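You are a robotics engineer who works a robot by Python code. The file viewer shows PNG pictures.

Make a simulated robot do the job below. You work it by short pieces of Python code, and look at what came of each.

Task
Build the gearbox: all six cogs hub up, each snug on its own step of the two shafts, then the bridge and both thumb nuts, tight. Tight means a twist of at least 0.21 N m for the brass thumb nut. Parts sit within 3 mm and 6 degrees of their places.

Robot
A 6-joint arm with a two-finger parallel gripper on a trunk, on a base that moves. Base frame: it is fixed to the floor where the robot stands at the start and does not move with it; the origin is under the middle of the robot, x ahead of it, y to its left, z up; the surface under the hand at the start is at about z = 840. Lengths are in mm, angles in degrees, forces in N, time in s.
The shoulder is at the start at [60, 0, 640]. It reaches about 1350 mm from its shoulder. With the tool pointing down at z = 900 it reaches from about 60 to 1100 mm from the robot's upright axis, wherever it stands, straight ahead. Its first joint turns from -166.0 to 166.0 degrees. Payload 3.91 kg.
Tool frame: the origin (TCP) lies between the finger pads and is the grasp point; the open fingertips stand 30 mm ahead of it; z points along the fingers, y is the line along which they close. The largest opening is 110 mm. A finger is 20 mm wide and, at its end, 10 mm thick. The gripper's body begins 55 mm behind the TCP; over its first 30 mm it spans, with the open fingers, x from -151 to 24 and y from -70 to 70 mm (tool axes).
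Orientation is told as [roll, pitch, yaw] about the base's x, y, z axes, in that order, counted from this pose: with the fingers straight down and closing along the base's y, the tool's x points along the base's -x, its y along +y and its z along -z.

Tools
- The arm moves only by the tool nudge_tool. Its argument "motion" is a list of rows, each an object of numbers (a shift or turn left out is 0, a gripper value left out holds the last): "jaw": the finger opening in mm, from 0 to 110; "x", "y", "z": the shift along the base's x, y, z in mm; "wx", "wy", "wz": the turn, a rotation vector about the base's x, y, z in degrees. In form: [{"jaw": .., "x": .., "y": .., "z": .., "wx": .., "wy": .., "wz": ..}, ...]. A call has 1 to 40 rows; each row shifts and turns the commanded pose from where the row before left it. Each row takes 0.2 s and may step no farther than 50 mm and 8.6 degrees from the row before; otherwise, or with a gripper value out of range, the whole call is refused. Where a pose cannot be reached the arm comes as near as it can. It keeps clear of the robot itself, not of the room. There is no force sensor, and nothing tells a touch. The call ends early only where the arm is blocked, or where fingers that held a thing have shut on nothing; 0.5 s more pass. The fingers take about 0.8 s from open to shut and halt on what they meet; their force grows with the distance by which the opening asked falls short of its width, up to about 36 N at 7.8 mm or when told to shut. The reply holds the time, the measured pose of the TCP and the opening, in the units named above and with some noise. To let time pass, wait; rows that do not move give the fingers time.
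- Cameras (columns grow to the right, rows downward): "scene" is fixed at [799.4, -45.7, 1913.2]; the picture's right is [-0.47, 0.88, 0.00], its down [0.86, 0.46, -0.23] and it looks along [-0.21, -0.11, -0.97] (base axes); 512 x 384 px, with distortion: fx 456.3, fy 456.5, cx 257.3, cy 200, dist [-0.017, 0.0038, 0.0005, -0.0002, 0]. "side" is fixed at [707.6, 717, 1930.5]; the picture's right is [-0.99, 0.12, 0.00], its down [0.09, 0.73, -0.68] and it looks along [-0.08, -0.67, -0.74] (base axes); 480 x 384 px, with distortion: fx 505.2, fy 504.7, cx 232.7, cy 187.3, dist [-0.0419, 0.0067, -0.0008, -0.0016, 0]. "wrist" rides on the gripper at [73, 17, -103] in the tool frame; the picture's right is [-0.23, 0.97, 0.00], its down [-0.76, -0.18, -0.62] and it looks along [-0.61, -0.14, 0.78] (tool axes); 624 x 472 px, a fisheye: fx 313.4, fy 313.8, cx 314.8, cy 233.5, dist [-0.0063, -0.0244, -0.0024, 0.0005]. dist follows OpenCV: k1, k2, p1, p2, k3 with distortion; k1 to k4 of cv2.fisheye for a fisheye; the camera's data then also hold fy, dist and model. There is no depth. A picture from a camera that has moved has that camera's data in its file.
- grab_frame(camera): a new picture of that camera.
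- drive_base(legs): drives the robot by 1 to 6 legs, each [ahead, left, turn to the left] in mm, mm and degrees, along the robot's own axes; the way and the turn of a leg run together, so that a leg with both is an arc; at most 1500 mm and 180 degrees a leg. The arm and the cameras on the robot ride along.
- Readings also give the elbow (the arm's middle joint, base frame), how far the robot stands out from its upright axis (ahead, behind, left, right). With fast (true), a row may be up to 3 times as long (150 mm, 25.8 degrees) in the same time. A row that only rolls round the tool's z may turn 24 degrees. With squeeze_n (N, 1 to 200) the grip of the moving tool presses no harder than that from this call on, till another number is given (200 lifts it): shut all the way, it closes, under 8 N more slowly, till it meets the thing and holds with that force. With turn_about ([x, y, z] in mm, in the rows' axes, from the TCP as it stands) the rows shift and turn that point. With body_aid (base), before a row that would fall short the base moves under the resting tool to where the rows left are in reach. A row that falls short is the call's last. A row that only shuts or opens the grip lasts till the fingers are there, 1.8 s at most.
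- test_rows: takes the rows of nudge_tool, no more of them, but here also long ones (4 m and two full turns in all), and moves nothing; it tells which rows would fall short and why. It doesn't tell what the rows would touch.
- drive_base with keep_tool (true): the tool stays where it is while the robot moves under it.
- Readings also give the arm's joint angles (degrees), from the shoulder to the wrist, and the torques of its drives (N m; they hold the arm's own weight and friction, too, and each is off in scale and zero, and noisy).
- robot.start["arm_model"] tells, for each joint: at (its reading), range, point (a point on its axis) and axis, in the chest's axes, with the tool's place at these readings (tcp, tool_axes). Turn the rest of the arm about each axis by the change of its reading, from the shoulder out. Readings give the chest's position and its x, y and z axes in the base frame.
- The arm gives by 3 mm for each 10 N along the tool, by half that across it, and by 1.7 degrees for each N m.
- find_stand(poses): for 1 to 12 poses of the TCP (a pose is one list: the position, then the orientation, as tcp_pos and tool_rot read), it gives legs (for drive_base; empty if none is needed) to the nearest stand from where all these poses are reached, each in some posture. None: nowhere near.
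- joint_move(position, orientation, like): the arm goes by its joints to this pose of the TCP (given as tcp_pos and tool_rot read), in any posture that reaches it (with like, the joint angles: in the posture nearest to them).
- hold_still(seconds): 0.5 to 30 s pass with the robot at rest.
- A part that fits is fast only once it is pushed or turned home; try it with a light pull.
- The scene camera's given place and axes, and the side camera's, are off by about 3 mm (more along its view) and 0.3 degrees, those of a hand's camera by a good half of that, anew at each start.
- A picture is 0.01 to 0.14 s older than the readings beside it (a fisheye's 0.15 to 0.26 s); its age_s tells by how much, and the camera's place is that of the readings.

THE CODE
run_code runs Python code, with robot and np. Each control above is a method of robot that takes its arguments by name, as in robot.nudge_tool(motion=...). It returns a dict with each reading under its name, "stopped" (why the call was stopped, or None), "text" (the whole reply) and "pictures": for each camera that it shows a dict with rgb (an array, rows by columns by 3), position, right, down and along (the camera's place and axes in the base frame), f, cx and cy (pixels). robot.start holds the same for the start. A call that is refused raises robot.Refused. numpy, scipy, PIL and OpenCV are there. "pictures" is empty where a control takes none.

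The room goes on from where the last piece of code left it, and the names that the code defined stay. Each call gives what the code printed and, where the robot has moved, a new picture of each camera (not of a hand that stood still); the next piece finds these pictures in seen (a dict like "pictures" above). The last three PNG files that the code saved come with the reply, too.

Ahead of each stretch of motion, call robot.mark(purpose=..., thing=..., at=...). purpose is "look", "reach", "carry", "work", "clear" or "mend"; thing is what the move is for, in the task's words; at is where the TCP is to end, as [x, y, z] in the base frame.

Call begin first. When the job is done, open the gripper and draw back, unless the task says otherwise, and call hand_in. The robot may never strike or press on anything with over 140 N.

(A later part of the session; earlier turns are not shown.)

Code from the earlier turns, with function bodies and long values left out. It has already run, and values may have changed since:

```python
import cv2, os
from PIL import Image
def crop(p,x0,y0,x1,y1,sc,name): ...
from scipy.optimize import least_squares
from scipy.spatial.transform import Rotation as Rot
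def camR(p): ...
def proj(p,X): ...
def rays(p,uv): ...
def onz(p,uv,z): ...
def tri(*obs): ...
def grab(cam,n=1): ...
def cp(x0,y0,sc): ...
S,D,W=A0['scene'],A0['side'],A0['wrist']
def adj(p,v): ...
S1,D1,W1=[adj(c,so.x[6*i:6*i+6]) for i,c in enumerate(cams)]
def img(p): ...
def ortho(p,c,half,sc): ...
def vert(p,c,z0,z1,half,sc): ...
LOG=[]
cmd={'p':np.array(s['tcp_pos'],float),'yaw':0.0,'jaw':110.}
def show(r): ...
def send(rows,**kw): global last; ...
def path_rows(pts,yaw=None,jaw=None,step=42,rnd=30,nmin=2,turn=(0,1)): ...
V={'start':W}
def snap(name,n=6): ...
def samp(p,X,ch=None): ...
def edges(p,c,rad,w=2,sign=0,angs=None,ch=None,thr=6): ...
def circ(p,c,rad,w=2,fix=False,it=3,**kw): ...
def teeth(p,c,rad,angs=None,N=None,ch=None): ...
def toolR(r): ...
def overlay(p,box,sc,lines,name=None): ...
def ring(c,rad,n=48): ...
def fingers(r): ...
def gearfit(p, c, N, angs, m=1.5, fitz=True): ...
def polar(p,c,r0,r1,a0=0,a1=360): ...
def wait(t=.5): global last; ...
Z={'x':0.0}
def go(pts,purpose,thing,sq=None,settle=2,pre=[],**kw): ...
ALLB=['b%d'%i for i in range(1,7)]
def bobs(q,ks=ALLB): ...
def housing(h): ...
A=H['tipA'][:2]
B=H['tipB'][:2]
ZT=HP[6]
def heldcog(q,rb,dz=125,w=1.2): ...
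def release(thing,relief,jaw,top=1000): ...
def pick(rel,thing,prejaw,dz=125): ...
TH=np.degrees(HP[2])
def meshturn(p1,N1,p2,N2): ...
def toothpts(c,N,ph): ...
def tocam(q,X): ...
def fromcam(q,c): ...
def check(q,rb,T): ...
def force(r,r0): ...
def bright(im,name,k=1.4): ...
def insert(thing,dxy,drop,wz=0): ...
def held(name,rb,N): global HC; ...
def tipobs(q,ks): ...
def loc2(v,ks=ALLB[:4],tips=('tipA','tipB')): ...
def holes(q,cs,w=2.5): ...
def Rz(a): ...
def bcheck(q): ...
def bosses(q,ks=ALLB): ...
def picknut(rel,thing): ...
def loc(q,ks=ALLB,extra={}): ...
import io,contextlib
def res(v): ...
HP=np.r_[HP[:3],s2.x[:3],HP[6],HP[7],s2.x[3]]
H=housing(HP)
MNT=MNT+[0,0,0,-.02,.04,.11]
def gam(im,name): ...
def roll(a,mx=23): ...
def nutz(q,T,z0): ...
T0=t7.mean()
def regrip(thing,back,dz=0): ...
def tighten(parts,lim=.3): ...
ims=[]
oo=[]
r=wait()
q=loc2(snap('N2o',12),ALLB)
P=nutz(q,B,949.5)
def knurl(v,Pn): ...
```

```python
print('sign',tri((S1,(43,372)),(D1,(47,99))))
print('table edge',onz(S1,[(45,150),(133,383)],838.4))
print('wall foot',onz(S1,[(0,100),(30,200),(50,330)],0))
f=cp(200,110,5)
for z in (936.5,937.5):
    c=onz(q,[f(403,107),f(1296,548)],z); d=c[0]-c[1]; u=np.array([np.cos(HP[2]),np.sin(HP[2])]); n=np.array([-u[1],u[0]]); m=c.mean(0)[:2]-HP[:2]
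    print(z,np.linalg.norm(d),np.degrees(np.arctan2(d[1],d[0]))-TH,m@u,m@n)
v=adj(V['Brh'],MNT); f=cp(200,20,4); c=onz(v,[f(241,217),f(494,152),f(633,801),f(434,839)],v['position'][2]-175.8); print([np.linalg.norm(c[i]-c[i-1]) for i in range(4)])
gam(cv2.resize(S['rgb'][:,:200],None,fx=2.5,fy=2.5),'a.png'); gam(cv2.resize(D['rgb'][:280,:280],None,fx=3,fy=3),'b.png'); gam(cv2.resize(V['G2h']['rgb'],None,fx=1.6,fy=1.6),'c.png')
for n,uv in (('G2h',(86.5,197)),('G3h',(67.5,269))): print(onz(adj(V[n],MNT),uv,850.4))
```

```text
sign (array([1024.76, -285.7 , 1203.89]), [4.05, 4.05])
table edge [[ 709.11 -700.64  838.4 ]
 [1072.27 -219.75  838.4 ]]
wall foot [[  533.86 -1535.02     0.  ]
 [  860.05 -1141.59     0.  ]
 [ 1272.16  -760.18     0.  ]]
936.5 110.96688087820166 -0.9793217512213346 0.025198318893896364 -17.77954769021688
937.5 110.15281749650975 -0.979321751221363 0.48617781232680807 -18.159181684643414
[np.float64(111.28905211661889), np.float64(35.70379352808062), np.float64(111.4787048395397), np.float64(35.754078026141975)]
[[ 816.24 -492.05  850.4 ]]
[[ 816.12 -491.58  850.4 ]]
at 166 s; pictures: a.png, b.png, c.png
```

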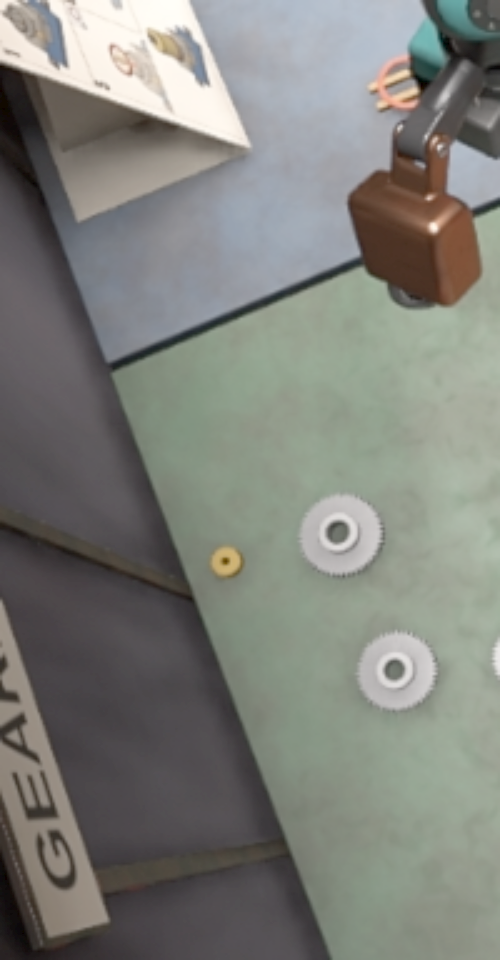

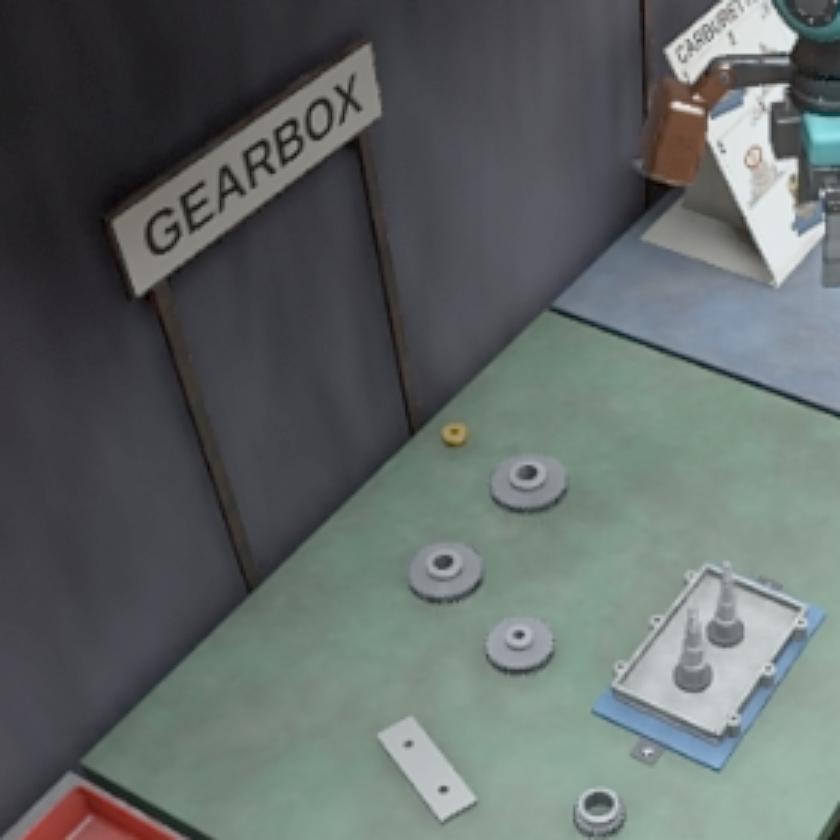

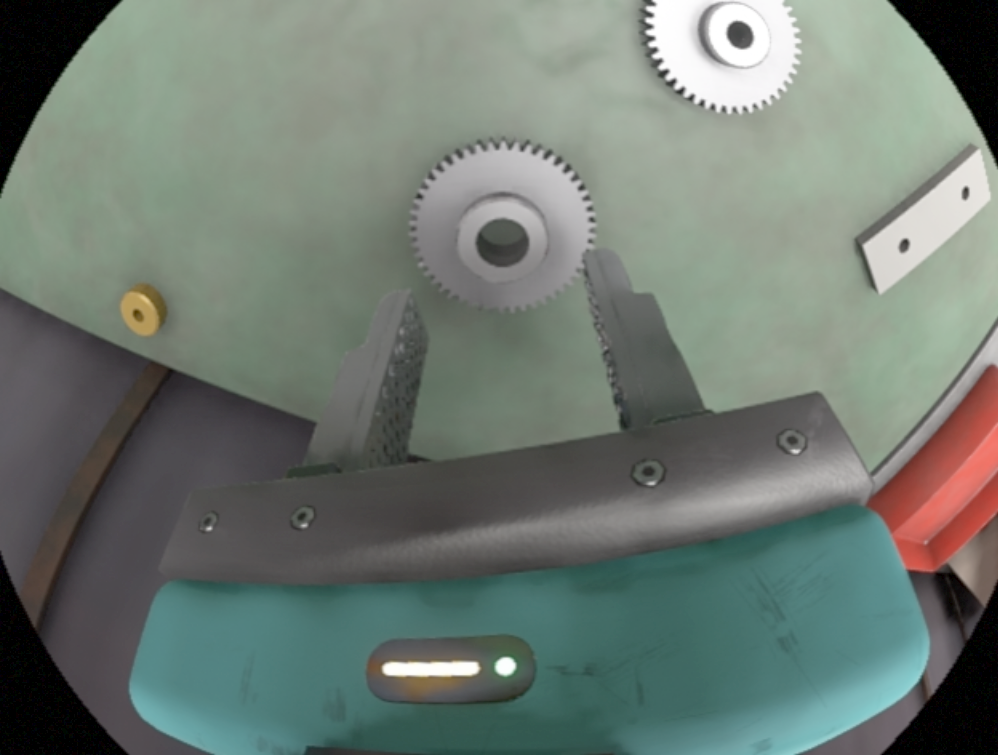

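```python
print(sorted(os.listdir('pics'))[:8],len(os.listdir('pics')))
crop(S,0,180,110,270,10,'a.png')
Sn=grab('scene',2); Dn=grab('side',2)
a=cv2.resize(Sn['rgb'][130:260,200:330],None,fx=5.5,fy=5.5,interpolation=cv2.INTER_CUBIC); b=cv2.resize(Dn['rgb'][100:230,180:310],None,fx=5.5,fy=5.5,interpolation=cv2.INTER_CUBIC)
gam(np.hstack([a,b]),'b.png')
U=np.array([np.cos(np.radians(53)),np.sin(np.radians(53)),0]); Nn=np.array([U[1],-U[0],0])
NUT=np.array([815,-492.5,850.4]); print('nut u,n',NUT@U,NUT@Nn)
def plane(p,n0):
    uu,zz=np.meshgrid(np.arange(20,200,.5),np.arange(1300,800,-.5))
    X=uu.ravel()[:,None]*U+n0*Nn+zz.ravel()[:,None]*[0,0,1]; uv=proj(p,X).astype(np.float32)
    return np.clip(cv2.remap(img(p),uv[:,0].reshape(uu.shape),uv[:,1].reshape(uu.shape),cv2.INTER_CUBIC),0,255)
gam(np.hstack([plane(p_,1000) for p_ in (S1,D1,adj(V['G2h'],MNT),adj(V['G3h'],MNT))]),'c.png')
```

```text
['000_scene.json', '000_scene.png', '000_side.json', '000_side.png', '000_wrist.json', '000_wrist.png', '001_scene.json', '001_scene.png'] 1208
nut u,n 97.15125517062769 947.2818395909275
at 166 s; pictures: a.png, b.png, c.png
```

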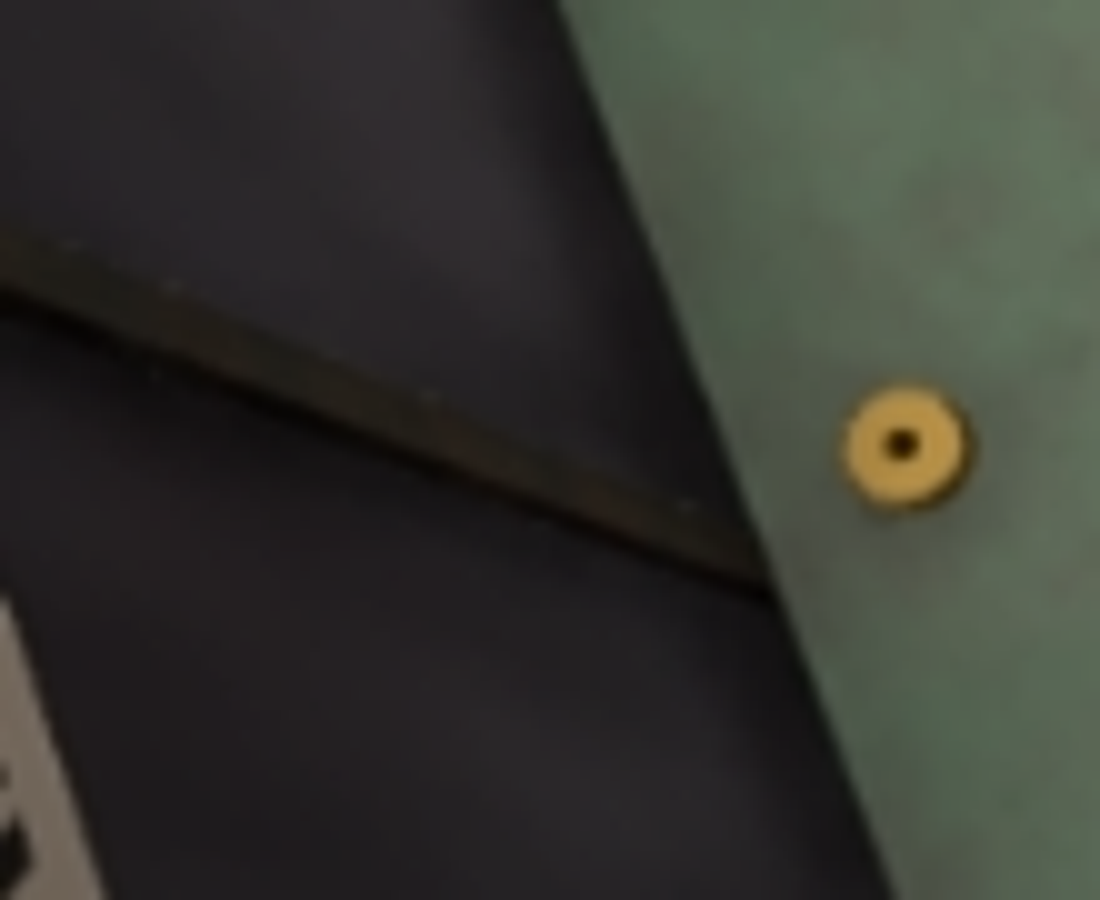

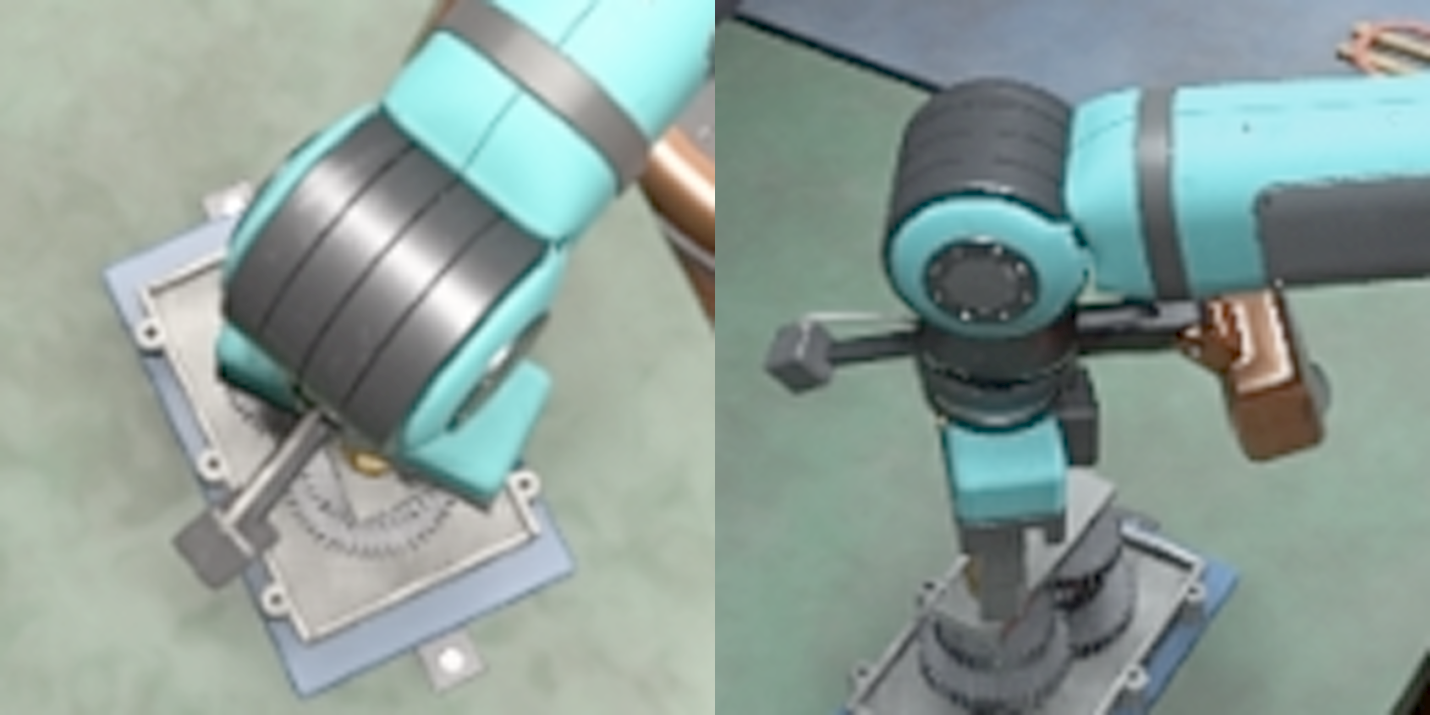

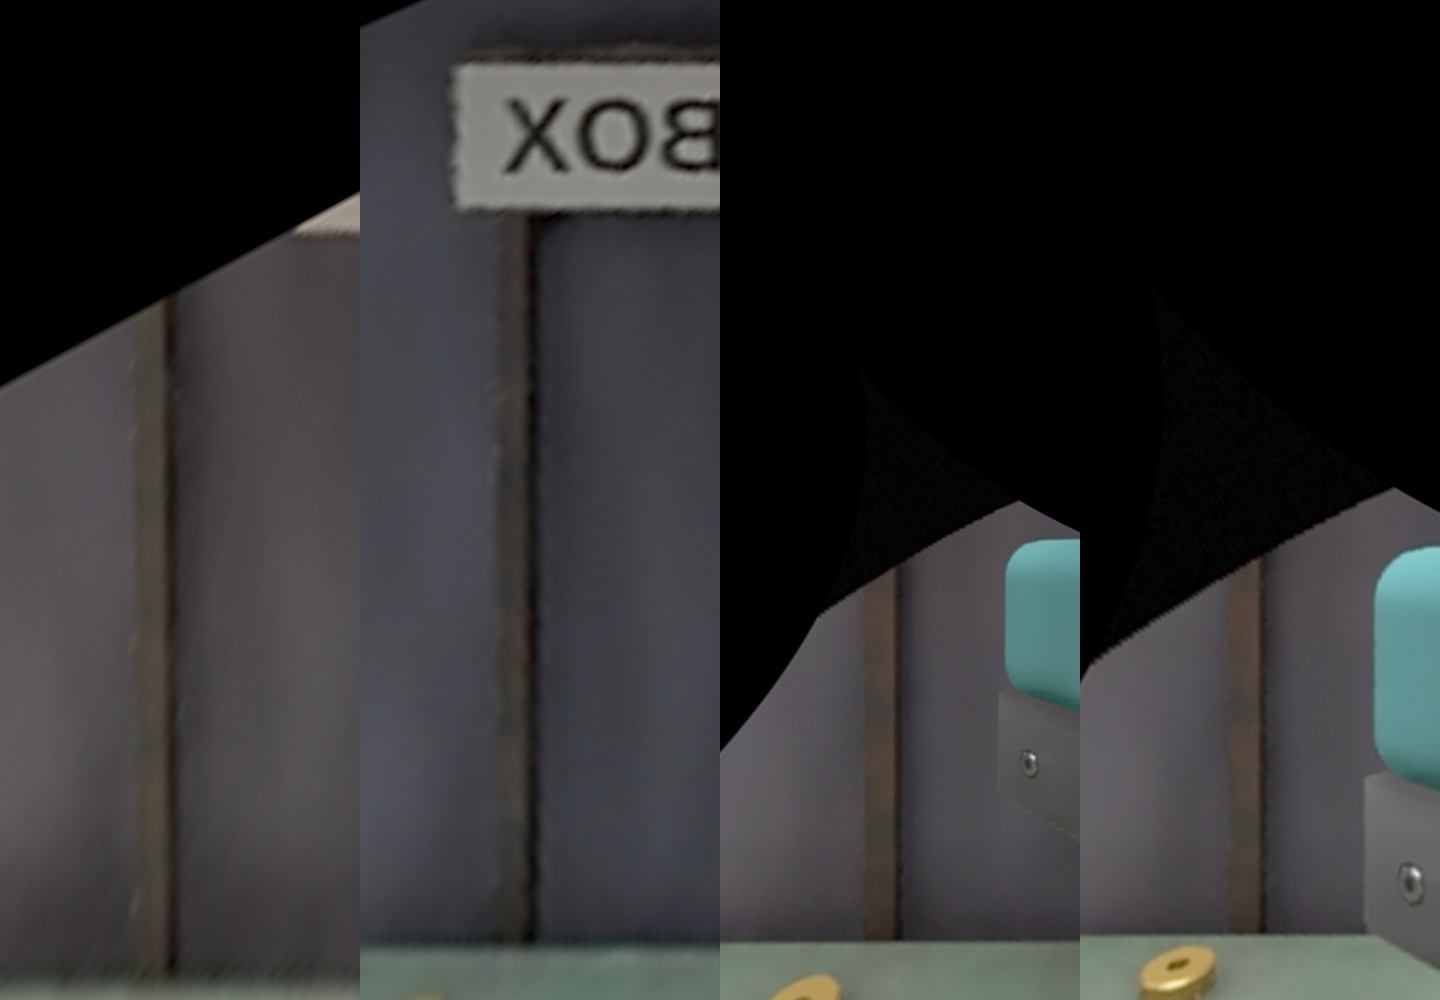

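```python
def ony(p,uv,y):
    r_=rays(p,uv); t=(y-p['position'][1])/r_[:,1]; return p['position']+r_*t[:,None]
f=lambda X,Y:(180+(X-715)/5.5-.5,100+Y/5.5-.5)
tc=np.array([605.5,-128,970.5]); Rt=toolR(last)
for nm,uv,dy in [('box',[(1245,460),(1322,445),(1232,425),(1318,415),(1280,290)],22),('lens',[(1332,395)],0),('cam',[(765,358),(797,393),(805,320),(835,375)],-20),('teal',[(960,520),(1062,505),(957,485)],72),('wrist',[(886,260),(1085,260),(985,192)],42),('tip',[(980,617),(1028,617)],22)]:
    print(nm,((ony(D1,[f(*u) for u in uv],tc[1]+dy)-tc)@Rt).round(0).tolist())
g=lambda X,Y:(200+X/5.5-.5,130+Y/5.5-.5)
print('cam top view',((onz(S1,[g(173,541),g(218,589),g(214,507),g(250,565)],tc[2]+122)-tc)@Rt).round(0).tolist())
print('teal top view',((onz(S1,[g(552,377),g(490,505),g(218,365)],tc[2]+105)-tc)@Rt).round(0).tolist())
def box(x,y,z): return [(a,b,c) for a in x for b in y for c in z]
PARTS={'fing':box((-10,10),(-31,31),(30,5))+box((-10,10),(-39,39),(5,-55)),'body':box((-26,26),(-72,72),(-55,-85))+box((-28,28),(-78,78),(-80,-125)),
 'cam':box((62,90),(2,37),(-97,-130))+box((101,),(6,38),(-116,)),'box':box((-105,-152),(-27,27),(-70,-150))+box((-160,),(-20,20),(-90,-120)),'wrist':box((-48,48),(-48,48),(-160,-250))}
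def Rtool(yaw,tilt): return Rz(yaw)@Rot.from_euler('y',tilt,degrees=True).as_matrix()@np.diag([-1,1,-1.])
def clear(p,R): return {k:(round(float(991-((np.array(v)@R.T+p)@Nn).max())),round(float((np.array(v)@R.T+p)[:,2].min()-838.4),1)) for k,v in PARTS.items()}
for yaw in (143,130,120,110):
    for tilt in (20,24,27,30):
        R=Rtool(yaw,tilt); tipz=838.4+1.5+10*np.sin(np.radians(tilt)); p_=np.array([*NUT[:2],tipz])-R@[0,0,30]
        print(yaw,tilt,clear(p_,R))
```

```text
box [[-108.0, -24.0, -63.0], [-142.0, -25.0, -68.0], [-101.0, -24.0, -86.0], [-139.0, -25.0, -87.0], [-117.0, -24.0, -165.0]]
lens [[-151.0, -3.0, -76.0]]
cam [[98.0, 23.0, -111.0], [85.0, 22.0, -88.0], [79.0, 22.0, -132.0], [68.0, 22.0, -97.0]]
teal [[25.0, -71.0, -97.0], [-18.0, -72.0, -101.0], [26.0, -71.0, -119.0]]
wrist [[49.0, -40.0, -220.0], [-30.0, -42.0, -211.0], [9.0, -41.0, -251.0]]
tip [[11.0, -22.0, 27.0], [-11.0, -22.0, 31.0]]
cam top view [[90.0, 34.0, -122.0], [98.0, 13.0, -122.0], [74.0, 27.0, -122.0], [86.0, 7.0, -122.0]]
teal top view [[-21.0, -54.0, -105.0], [29.0, -54.0, -105.0], [27.0, 50.0, -105.0]]
143 20 {'fing': (34, 1.5), 'body': (48, 75.9), 'cam': (-1, 145.5), 'box': (177, 46.9), 'wrist': (64, 167.0)}
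143 24 {'fing': (35, 1.5), 'body': (55, 72.6), 'cam': (11, 146.8), 'box': (180, 35.1), 'wrist': (77, 159.6)}
143 27 {'fing': (35, 1.5), 'body': (59, 70.0), 'cam': (20, 147.3), 'box': (183, 26.1), 'wrist': (87, 153.5)}
143 30 {'fing': (35, 1.5), 'body': (64, 67.1), 'cam': (29, 147.5), 'box': (185, 17.1), 'wrist': (97, 147.0)}
130 20 {'fing': (28, 1.5), 'body': (32, 75.9), 'cam': (1, 145.5), 'box': (167, 46.9), 'wrist': (52, 167.0)}
130 24 {'fing': (28, 1.5), 'body': (38, 72.6), 'cam': (13, 146.8), 'box': (171, 35.1), 'wrist': (65, 159.6)}
130 27 {'fing': (28, 1.5), 'body': (43, 70.0), 'cam': (22, 147.3), 'box': (173, 26.1), 'wrist': (75, 153.5)}
130 30 {'fing': (28, 1.5), 'body': (47, 67.1), 'cam': (30, 147.5), 'box': (175, 17.1), 'wrist': (85, 147.0)}
120 20 {'fing': (23, 1.5), 'body': (20, 75.9), 'cam': (5, 145.5), 'box': (155, 46.9), 'wrist': (43, 167.0)}
120 24 {'fing': (23, 1.5), 'body': (26, 72.6), 'cam': (16, 146.8), 'box': (159, 35.1), 'wrist': (56, 159.6)}
120 27 {'fing': (23, 1.5), 'body': (30, 70.0), 'cam': (24, 147.3), 'box': (161, 26.1), 'wrist': (65, 153.5)}
120 30 {'fing': (24, 1.5), 'body': (34, 67.1), 'cam': (31, 147.5), 'box': (163, 17.1), 'wrist': (74, 147.0)}
110 20 {'fing': (19, 1.5), 'body': (8, 75.9), 'cam': (9, 145.5), 'box': (140, 46.9), 'wrist': (34, 167.0)}
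110 24 {'fing': (19, 1.5), 'body': (14, 72.6), 'cam': (19, 146.8), 'box': (144, 35.1), 'wrist': (46, 159.6)}
110 27 {'fing': (19, 1.5), 'body': (17, 70.0), 'cam': (26, 147.3), 'box': (146, 26.1), 'wrist': (54, 153.5)}
110 30 {'fing': (20, 1.5), 'body': (21, 67.1), 'cam': (33, 147.5), 'box': (147, 17.1), 'wrist': (62, 147.0)}
at 166 s; pictures: none, as the robot has not moved
```

```python
cmd['tilt']=0.
def pose_rows(pts,yaw,tilt,turn=(0,1),lean=(0,1),step=42,rnd=25,jaw=None,pivot=np.zeros(3)):
    # pts: path of the point 'pivot' (tool frame)
    R0=Rtool(cmd['yaw'],cmd['tilt']); P=[cmd['p']+R0@pivot]+[np.array(x,float) for x in pts]; Q=[P[0]]
    for a,b,c in zip(P,P[1:],P[2:]):
        la,lc=np.linalg.norm(a-b),np.linalg.norm(c-b); k=min(rnd,la/2,lc/2); u,v=b+(a-b)/la*k,b+(c-b)/lc*k
        Q+=[(1-t)**2*u+2*t*(1-t)*b+t*t*v for t in np.linspace(0,1,12)]
    Q=np.array(Q+[P[-1]]); L=np.r_[0,np.cumsum(np.linalg.norm(np.diff(Q,axis=0),axis=1)+1e-9)]
    for n in range(2,80):
        v=np.minimum(np.minimum(np.arange(1,n+1),np.arange(n,0,-1)),3.); u=np.r_[0,np.cumsum(v)]/v.sum()
        ys=cmd['yaw']+(yaw-cmd['yaw'])*np.clip((u-turn[0])/(turn[1]-turn[0]),0,1); ts=cmd['tilt']+(tilt-cmd['tilt'])*np.clip((u-lean[0])/(lean[1]-lean[0]),0,1)
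        Rs=[Rtool(a,b) for a,b in zip(ys,ts)]
        X=np.stack([np.interp(u*L[-1],L,Q[:,i]) for i in range(3)],1)-np.array([R@pivot for R in Rs])
        Wv=np.array([np.degrees(Rot.from_matrix(b@a.T).as_rotvec()) for a,b in zip(Rs,Rs[1:])]); dX=np.diff(X,axis=0)
        if np.linalg.norm(Wv,axis=1).max()<=8.5 and np.linalg.norm(dX,axis=1).max()<=step: break
    rows=[dict(zip(('x','y','z','wx','wy','wz'),map(float,np.r_[d,w]))) for d,w in zip(dX,Wv)]
    if jaw is not None:
        for w in rows: w['jaw']=float(jaw)
    return rows,X,Rs
def send2(rows,yaw,tilt,**kw):
    global last
    r=robot.nudge_tool(motion=rows,**kw)
    for w in rows: cmd['p']=cmd['p']+[w.get('x',0),w.get('y',0),w.get('z',0)]; cmd['jaw']=w.get('jaw',cmd['jaw'])
    cmd['yaw']=yaw; cmd['tilt']=tilt; r['cmd']=dict(cmd); LOG.append(r); last=r; show(r); return r
YG,TG=122.,27.; RG=Rtool(YG,TG); dG=Rz(YG)@np.array([1.,0,0])
def grasp_tcp(top): return top+[0,0,-12+1.8+10*np.sin(np.radians(TG))]-3*dG-RG@[0,0,30]
hov=grasp_tcp(NUT)-RG@[0,0,42]; print(hov)
rows,X,Rs=pose_rows([[605.5,-128.7,1003],[690,-280,1003],hov],YG,TG,turn=(.01,1),lean=(.35,1),rnd=15)
cl=[clear(p_,R) for p_,R in zip(X,Rs)]; print(len(rows),{k:(min(c[k][0] for c in cl),min(c[k][1] for c in cl)) for k in PARTS})
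t=robot.test_rows(motion=rows); print(t['text'])
if len(rows)<=40 and 'every row' in t['text'] and min(c[k][0] for c in cl for k in PARTS)>25:
    robot.mark(purpose='clear',thing='first thumb nut',at=[605.5,-128.7,1003]); send([{'jaw':44}])
    robot.mark(purpose='reach',thing='second thumb nut',at=[float(x) for x in hov]); send2(rows,YG,TG); wait()
    q=adj(snap('N1h',8),MNT); gam(overlay(q,(0,0,624,472),2,[ring(NUT,12.85)]),'a.png')
```

```text
[ 799.27 -467.32  908.89]
39 {'fing': (39, 39.2), 'body': (47, 107.7), 'cam': (38, 185.1), 'box': (63, 63.9), 'wrist': (81, 191.3)}
every row is in reach
t 167.0 tcp [604.1, -126.3, 971.2] rot [0.1, -0.1, -179.1] w 43.5 stop None | cmd [ 605.5 -128.7  969. ] -179.0
   q [13.1, -3.4, 0.0, 104.3, -0.2, 79.2, 166.0] tau [-1.66, -19.56, -0.4, -22.64, -0.33, 0.2, -0.12]
t 175.3 tcp [799.0, -466.7, 911.0] rot [0.2, 26.8, 122.2] w 43.5 stop None | cmd [ 799.27 -467.32  908.89] 122.0
   q [29.4, 19.8, 0.0, 83.9, -15.8, 53.2, -144.6] tau [-1.15, -43.66, -0.31, -22.84, -0.43, -0.36, -0.16]
t 175.8 tcp [798.9, -466.8, 911.1] rot [0.2, 26.8, 122.2] w 43.5 stop None | cmd [ 799.27 -467.32  908.89] 122.0
   q [29.4, 19.7, 0.0, 83.9, -15.8, 53.2, -144.5] tau [-1.57, -43.2, -0.66, -23.25, -0.59, -0.29, -0.09]
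N1h cam [ 793.4 -490.1 1035.6] [0.02, 0.233, -0.9723]
at 176 s; pictures: scene, wrist, side, a.png
```

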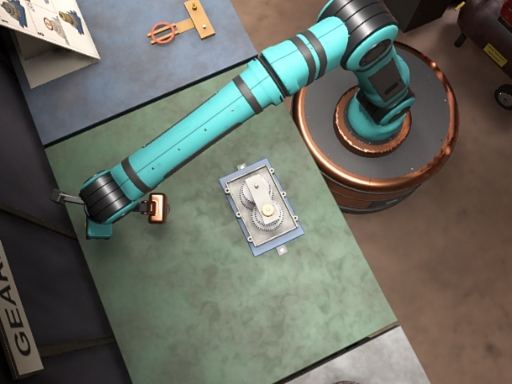

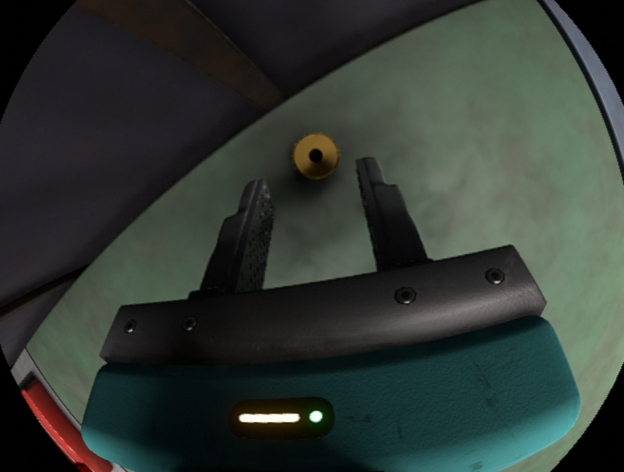

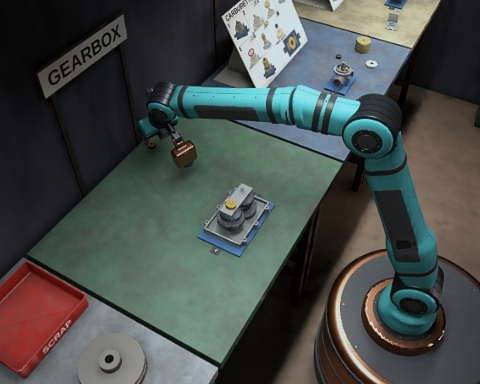

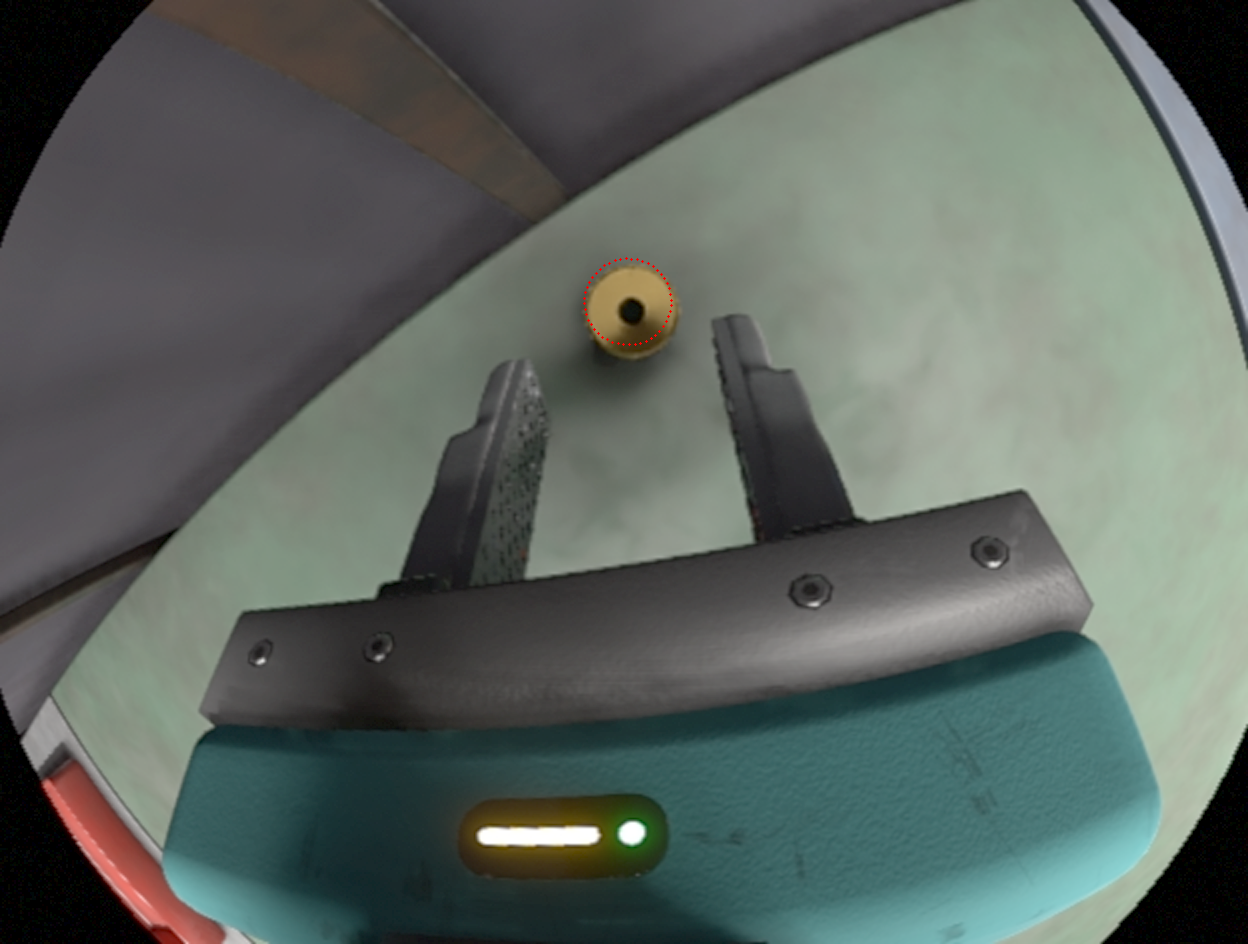

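```python
q['position']=q['position']+RG@np.array([2.0,.5,0])
o=circ(q,onz(q,(315.3,155.3),850.4)[0],4.2,w=2,sign=1); o2=circ(q,o[0],12.83,w=.7,sign=-1); print(o,o2)
CT=np.array([74.3,17.6,-103.8]); tcp_now=q['position']-RG@CT; print('tcp by camera',tcp_now)
mv=grasp_tcp(o[0])-tcp_now; print('move',mv,clear(grasp_tcp(o[0]),RG))
for uv in [(75,3),(268,110),(188,0),(286,99)]:
    r_=rays(q,uv)[0]; t=(991-q['position']@Nn)/(r_@Nn); X_=q['position']+t*r_; print('post',X_@U,X_[2])
print('edge',onz(q,[(268,110),(286,99),(200,162)],838.4)@Nn,'nut',o[0]@Nn)
gam(overlay(q,(270,110,360,200),10,[ring(o[0],o[1]),ring(o2[0],o2[1])]),'a.png')
```

```text
(array([ 813.59, -491.97,  850.4 ]), np.float64(4.12), 90, 0.075) (array([ 813.62, -491.87,  850.4 ]), np.float64(12.87), 68, 0.095)
tcp by camera [ 798.74 -466.37  910.29]
move [  9.23 -16.59 -38.82] {'fing': (23, 1.8), 'body': (31, 70.3), 'cam': (22, 147.6), 'box': (162, 26.4), 'wrist': (66, 153.8)}
post 108.33466841153982 999.4635404396445
post 107.65019372963933 831.484255737098
post 93.21580793352337 969.671739584971
post 93.65837236649219 829.1449680351325
edge [988.94 988.28 988.21] nut 945.8370594707476
at 176 s; pictures: a.png
```

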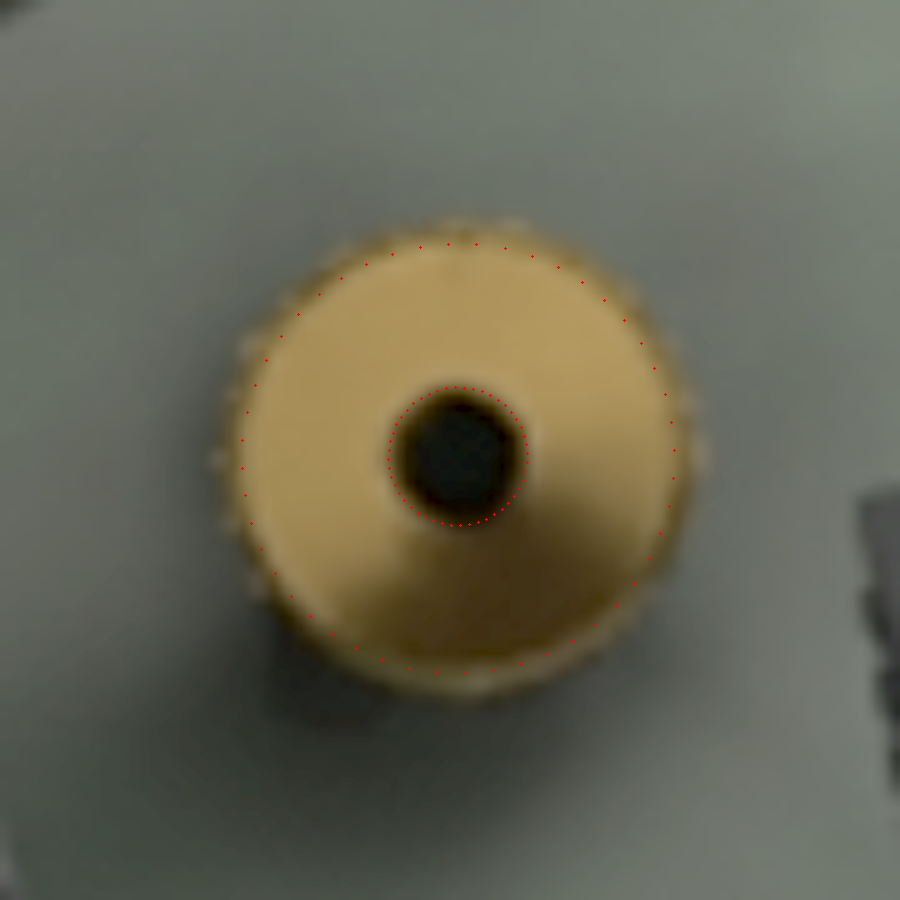

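```python
t=cmd['p']+mv+[0,0,.3]
robot.mark(purpose='reach',thing='second thumb nut',at=[float(x) for x in t])
r=send(path_rows([t],step=14,jaw=40)+[Z,{'jaw':0},Z])
q=adj(snap('N1c',8),MNT); q['position']=q['position']+RG@np.array([2.0,.5,0])
rel0=o[0]-(grasp_tcp(o[0])+RG@CT); print('planned rel',rel0)
o=circ(q,q['position']+rel0,4.2,w=2.5,sign=1,it=4); o2=circ(q,o[0],12.83,w=.7,sign=-1); print(o,o2,'rel',o[0]-q['position'])
gam(overlay(q,(250,120,390,250),8,[ring(o[0],o[1]),ring(o2[0],o2[1])]),'a.png')
```

```text
t 178.4 tcp [808.9, -482.7, 871.2] rot [0.3, 26.8, 122.1] w 26.9 stop None | cmd [ 808.49 -483.92  870.37] 122.0
   q [30.1, 22.1, 0.0, 84.5, -16.0, 50.3, -144.3] tau [-1.5, -45.51, -0.75, -23.27, -0.53, -0.37, -0.14]
N1c cam [ 804.4 -506.9  996.9] [0.0175, 0.2345, -0.972]
planned rel [  10.44   16.5  -147.29]
(array([ 815.28, -492.1 ,  850.52]), np.float64(4.26), 90, 0.054) (array([ 815.46, -492.28,  850.52]), np.float64(12.75), 46, 0.064) rel [  10.36   16.57 -147.29]
at 178 s; pictures: scene, wrist, side, a.png
```

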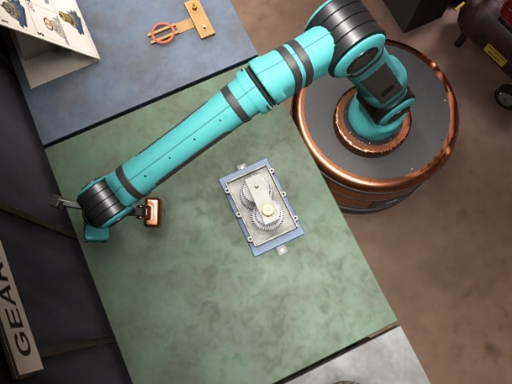

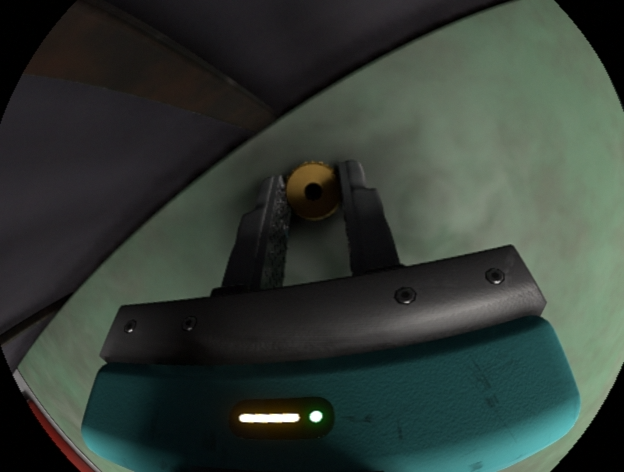

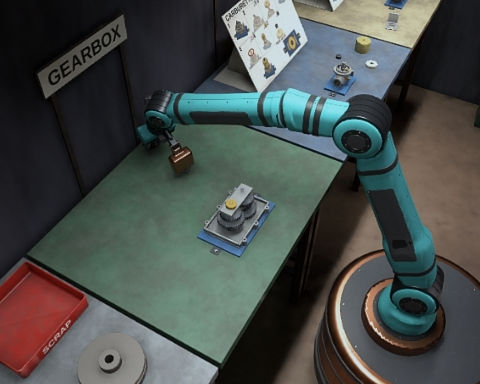

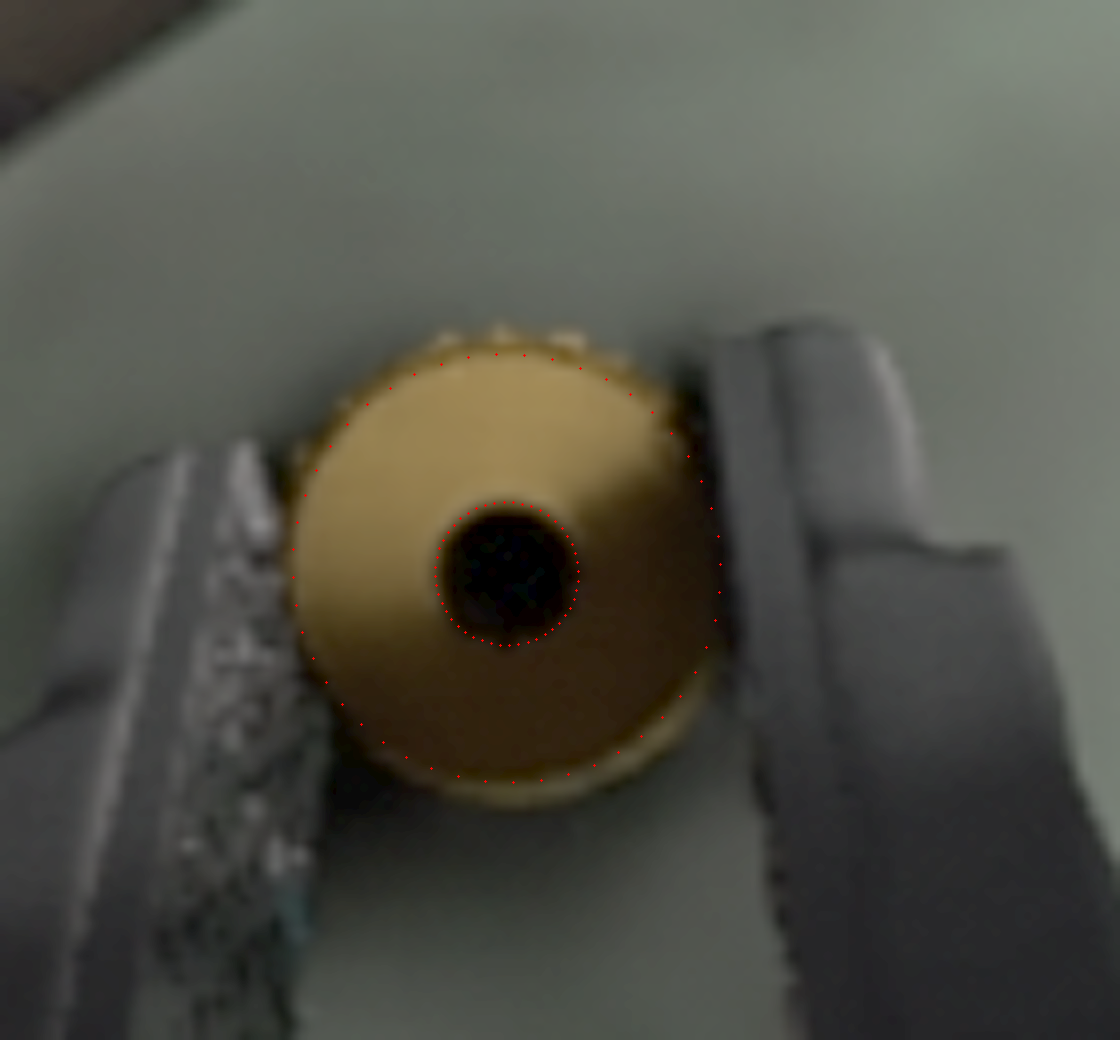

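```python
HC=tocam(q,o[0]); T1='second thumb nut'
r=go([cmd['p']-RG@[0,0,70],[660,-290,1005],[563.8,-167.6,1005],[563.8,-167.6,987]],'carry',T1,rnd=25,settle=3)
def loc(q,ks=ALLB,extra={}):
    q=dict(q); c_=q['r']['cmd']; q['position']=q['position']+np.array([1.8,-.5,0])+Rtool(c_['yaw'],c_.get('tilt',0))@np.array([1.8,.5,0])
    ob=bobs(q,ks); ob.update(extra)
    def f(d):
        c=adj(q,d+MNT); return np.r_[d/[1,1,1,.14,.14,.14],np.concatenate([(proj(c,H[k])[0]-u)/.15 for k,u in ob.items()])]
    o=least_squares(f,np.zeros(6)); print('loc',list(ob),'d',o.x,'cost',round(o.cost,1)); return adj(q,o.x+MNT)
q=loc(snap('N1a',8),ALLB); c=check(q,4.25,A)
gam(overlay(q,(160,70,420,270),5,[ring(c,4.25),ring(c,12.85),ring([*B,ZT],3),ring([*A,ZT],3)]),'a.png')
gam(overlay(q,(280,155,350,225),14,[ring(c,4.25),ring(c-[0,0,12],4.25),ring(c,12.85),ring([*A,ZT],3,20)]),'b.png')
```

```text
t 182.2 tcp [563.5, -167.1, 990.2] rot [0.1, 26.9, 122.1] w 26.9 stop None | cmd [ 563.8 -167.6  987. ] 122.0
   q [10.9, -12.8, 0.0, 113.2, -22.0, 62.4, -125.6] tau [-1.22, -10.44, -0.67, -23.18, -0.61, -0.3, -0.19]
N1a cam [ 558.5 -189.8 1116.1] [0.0166, 0.2352, -0.9718]
loc ['b1', 'b2', 'b4', 'b5', 'b6'] d [ 0.44 -0.73  1.62 -0.02 -0.04 -0.04] cost 2.4
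pred [ 570.75 -175.75  967.84] fit (array([ 570.82, -175.82,  967.84]), np.float64(4.11), 90, 0.052) err [0.6 0.2] cog-cmd [  6.95  -8.15 -19.16]
at 182 s; pictures: scene, wrist, side, a.png, b.png
```

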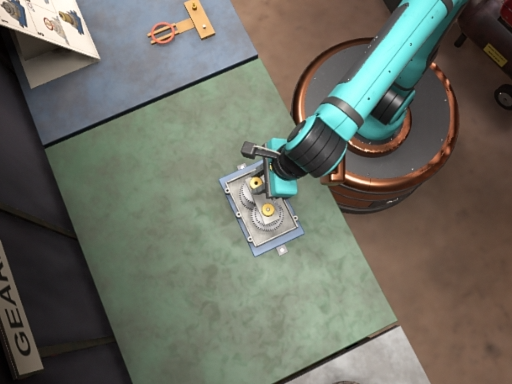

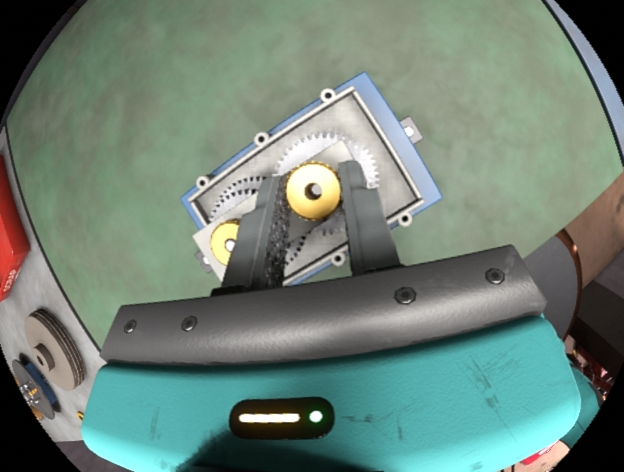

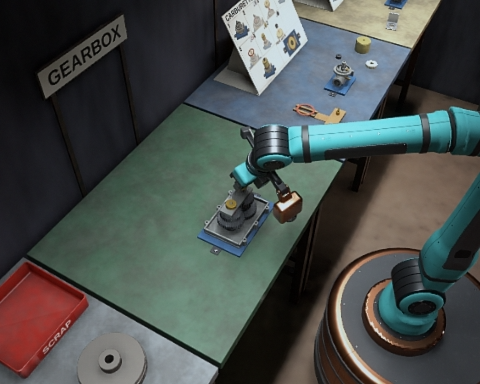

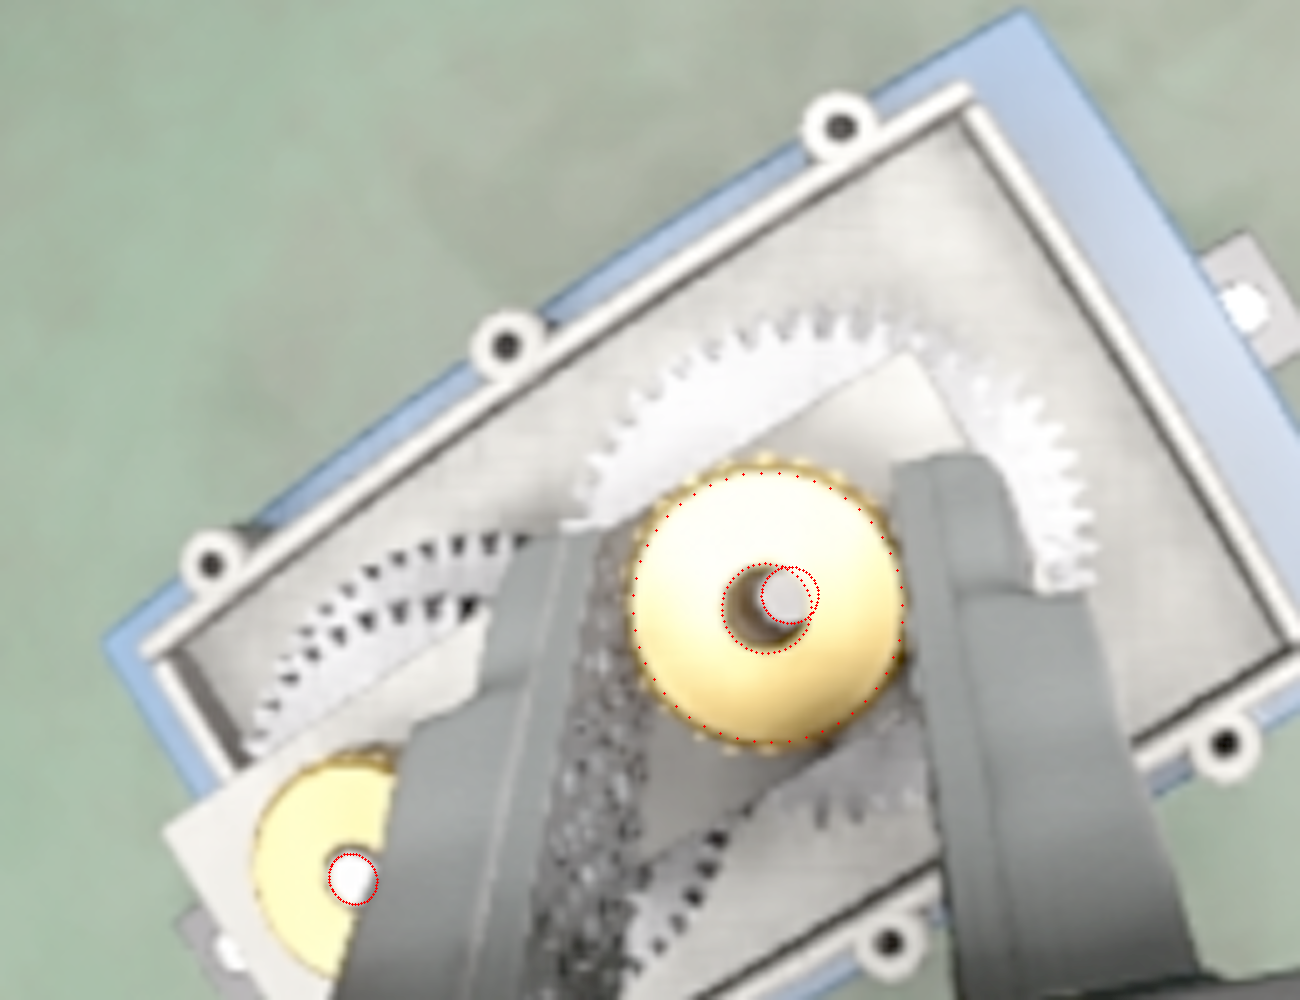

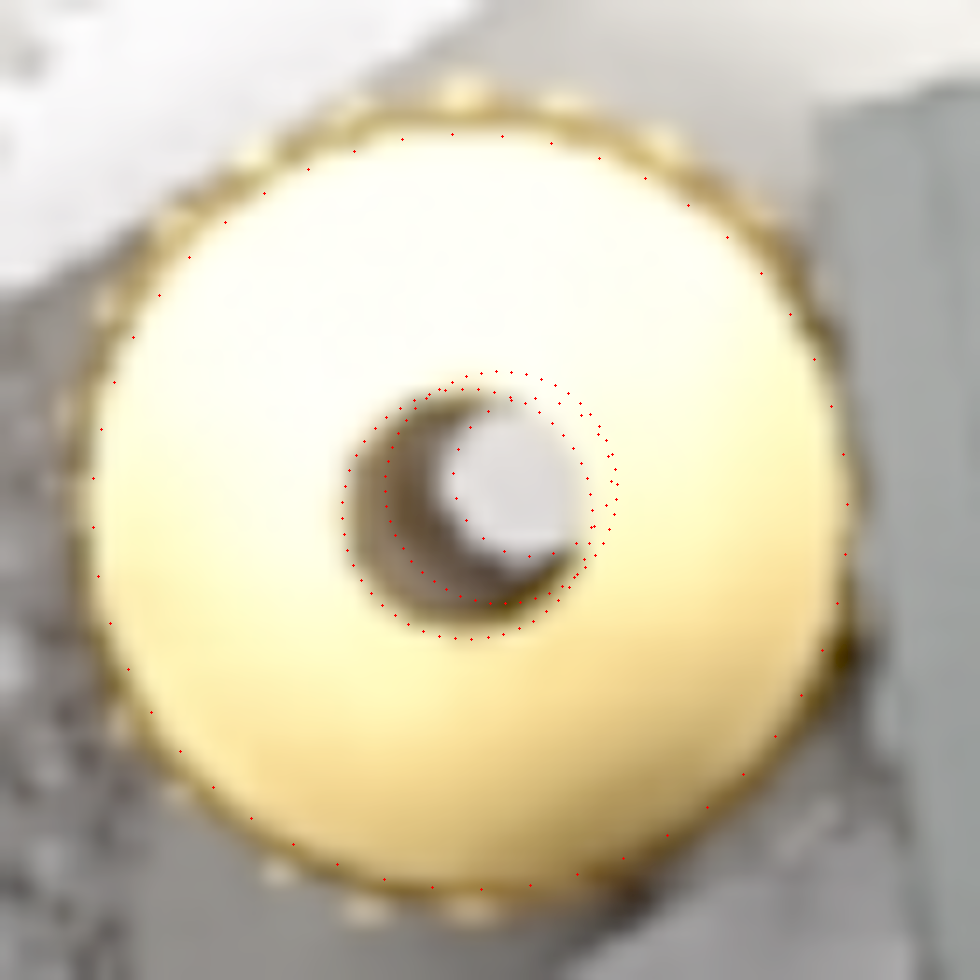

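```python
r0=last
robot.mark(purpose='carry',thing=T1,at=[563.4,-167.7,972])
r=send([{'x':-.4,'y':-.1,'z':-2},{'z':-2.5},Z,Z])
q=loc(snap('N1b',8),ALLB); c=check(q,4.25,A); e=A-c[:2]
if np.linalg.norm(e)<1.2:
    r=send([{'x':float(e[0]*.7),'y':float(e[1]*.7),'z':-.5},{'z':-1.5},{'z':-1.5},{'z':-1.5},Z]); print('F',force(r,r0))
    if force(r,r0)<3:
        r=send([{'z':-2},{'z':-2},{'z':float(-(c[2]-9-952.6))},Z,Z]); print('F',force(r,r0))
    q=loc2(snap('N1d',8),ALLB); c=check(q,4.25,A)
gam(overlay(q,(160,70,420,270),5,[ring(c,4.25),ring(c,12.85),ring([*B,ZT],3),ring([*A,ZT],3)]),'a.png')
```

```text
t 183.2 tcp [562.9, -167.0, 983.7] rot [0.1, 26.9, 122.1] w 26.9 stop None | cmd [ 563.4 -167.7  982.5] 122.0
   q [11.0, -12.7, 0.0, 113.8, -22.1, 61.8, -125.5] tau [-2.05, -10.41, -0.5, -23.69, -0.77, -0.17, -0.12]
N1b cam [ 557.6 -190.9 1108.8] [0.0168, 0.2338, -0.9721]
loc ['b1', 'b2', 'b4', 'b5'] d [-0.18 -0.08 -0.51  0.01  0.    0.01] cost 0.5
pred [ 570.28 -176.65  962.82] fit (array([ 570.24, -176.75,  962.82]), np.float64(4.2), 90, 0.075) err [ 0.13 -0.7 ] cog-cmd [  6.88  -8.95 -19.68]
t 184.4 tcp [561.9, -165.7, 980.4] rot [0.1, 26.9, 122.1] w 26.9 stop None | cmd [ 563.31 -167.21  977.5 ] 122.0
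   q [10.9, -12.7, 0.0, 114.3, -22.2, 61.4, -125.2] tau [-1.66, -10.79, -0.55, -23.1, -0.71, -0.34, -0.1]
F 0.13793103448275568
t 185.4 tcp [563.4, -164.8, 976.7] rot [0.2, 26.9, 122.2] w 26.6 stop None | cmd [ 563.31 -167.21  972.28] 122.0
   q [10.8, -12.7, 0.0, 114.6, -22.5, 61.0, -124.8] tau [-2.43, -8.55, -0.65, -18.53, 0.09, 0.27, -0.13]
F 8.017241379310343
N1d cam [ 557.7 -189.7 1101.8] [0.0187, 0.2326, -0.9724]
loc ['b1', 'b2', 'b4', 'b5', 'b6'] d [ 0.56 -0.15  1.17 -0.03 -0.05  0.07] cost 1.8
loc ['b1', 'b2', 'b4', 'b5', 'b6', 'tipA', 'tipB'] d [ 0.64 -0.58  0.84  0.08 -0.02  0.07] cost 6.8
pred [ 569.96 -175.91  954.32] fit (array([ 570.02, -176.07,  954.32]), np.float64(4.14), 90, 0.05) err [-0.18  0.05] cog-cmd [  6.66  -8.7  -17.97]
at 185 s; pictures: scene, wrist, side, a.png
```

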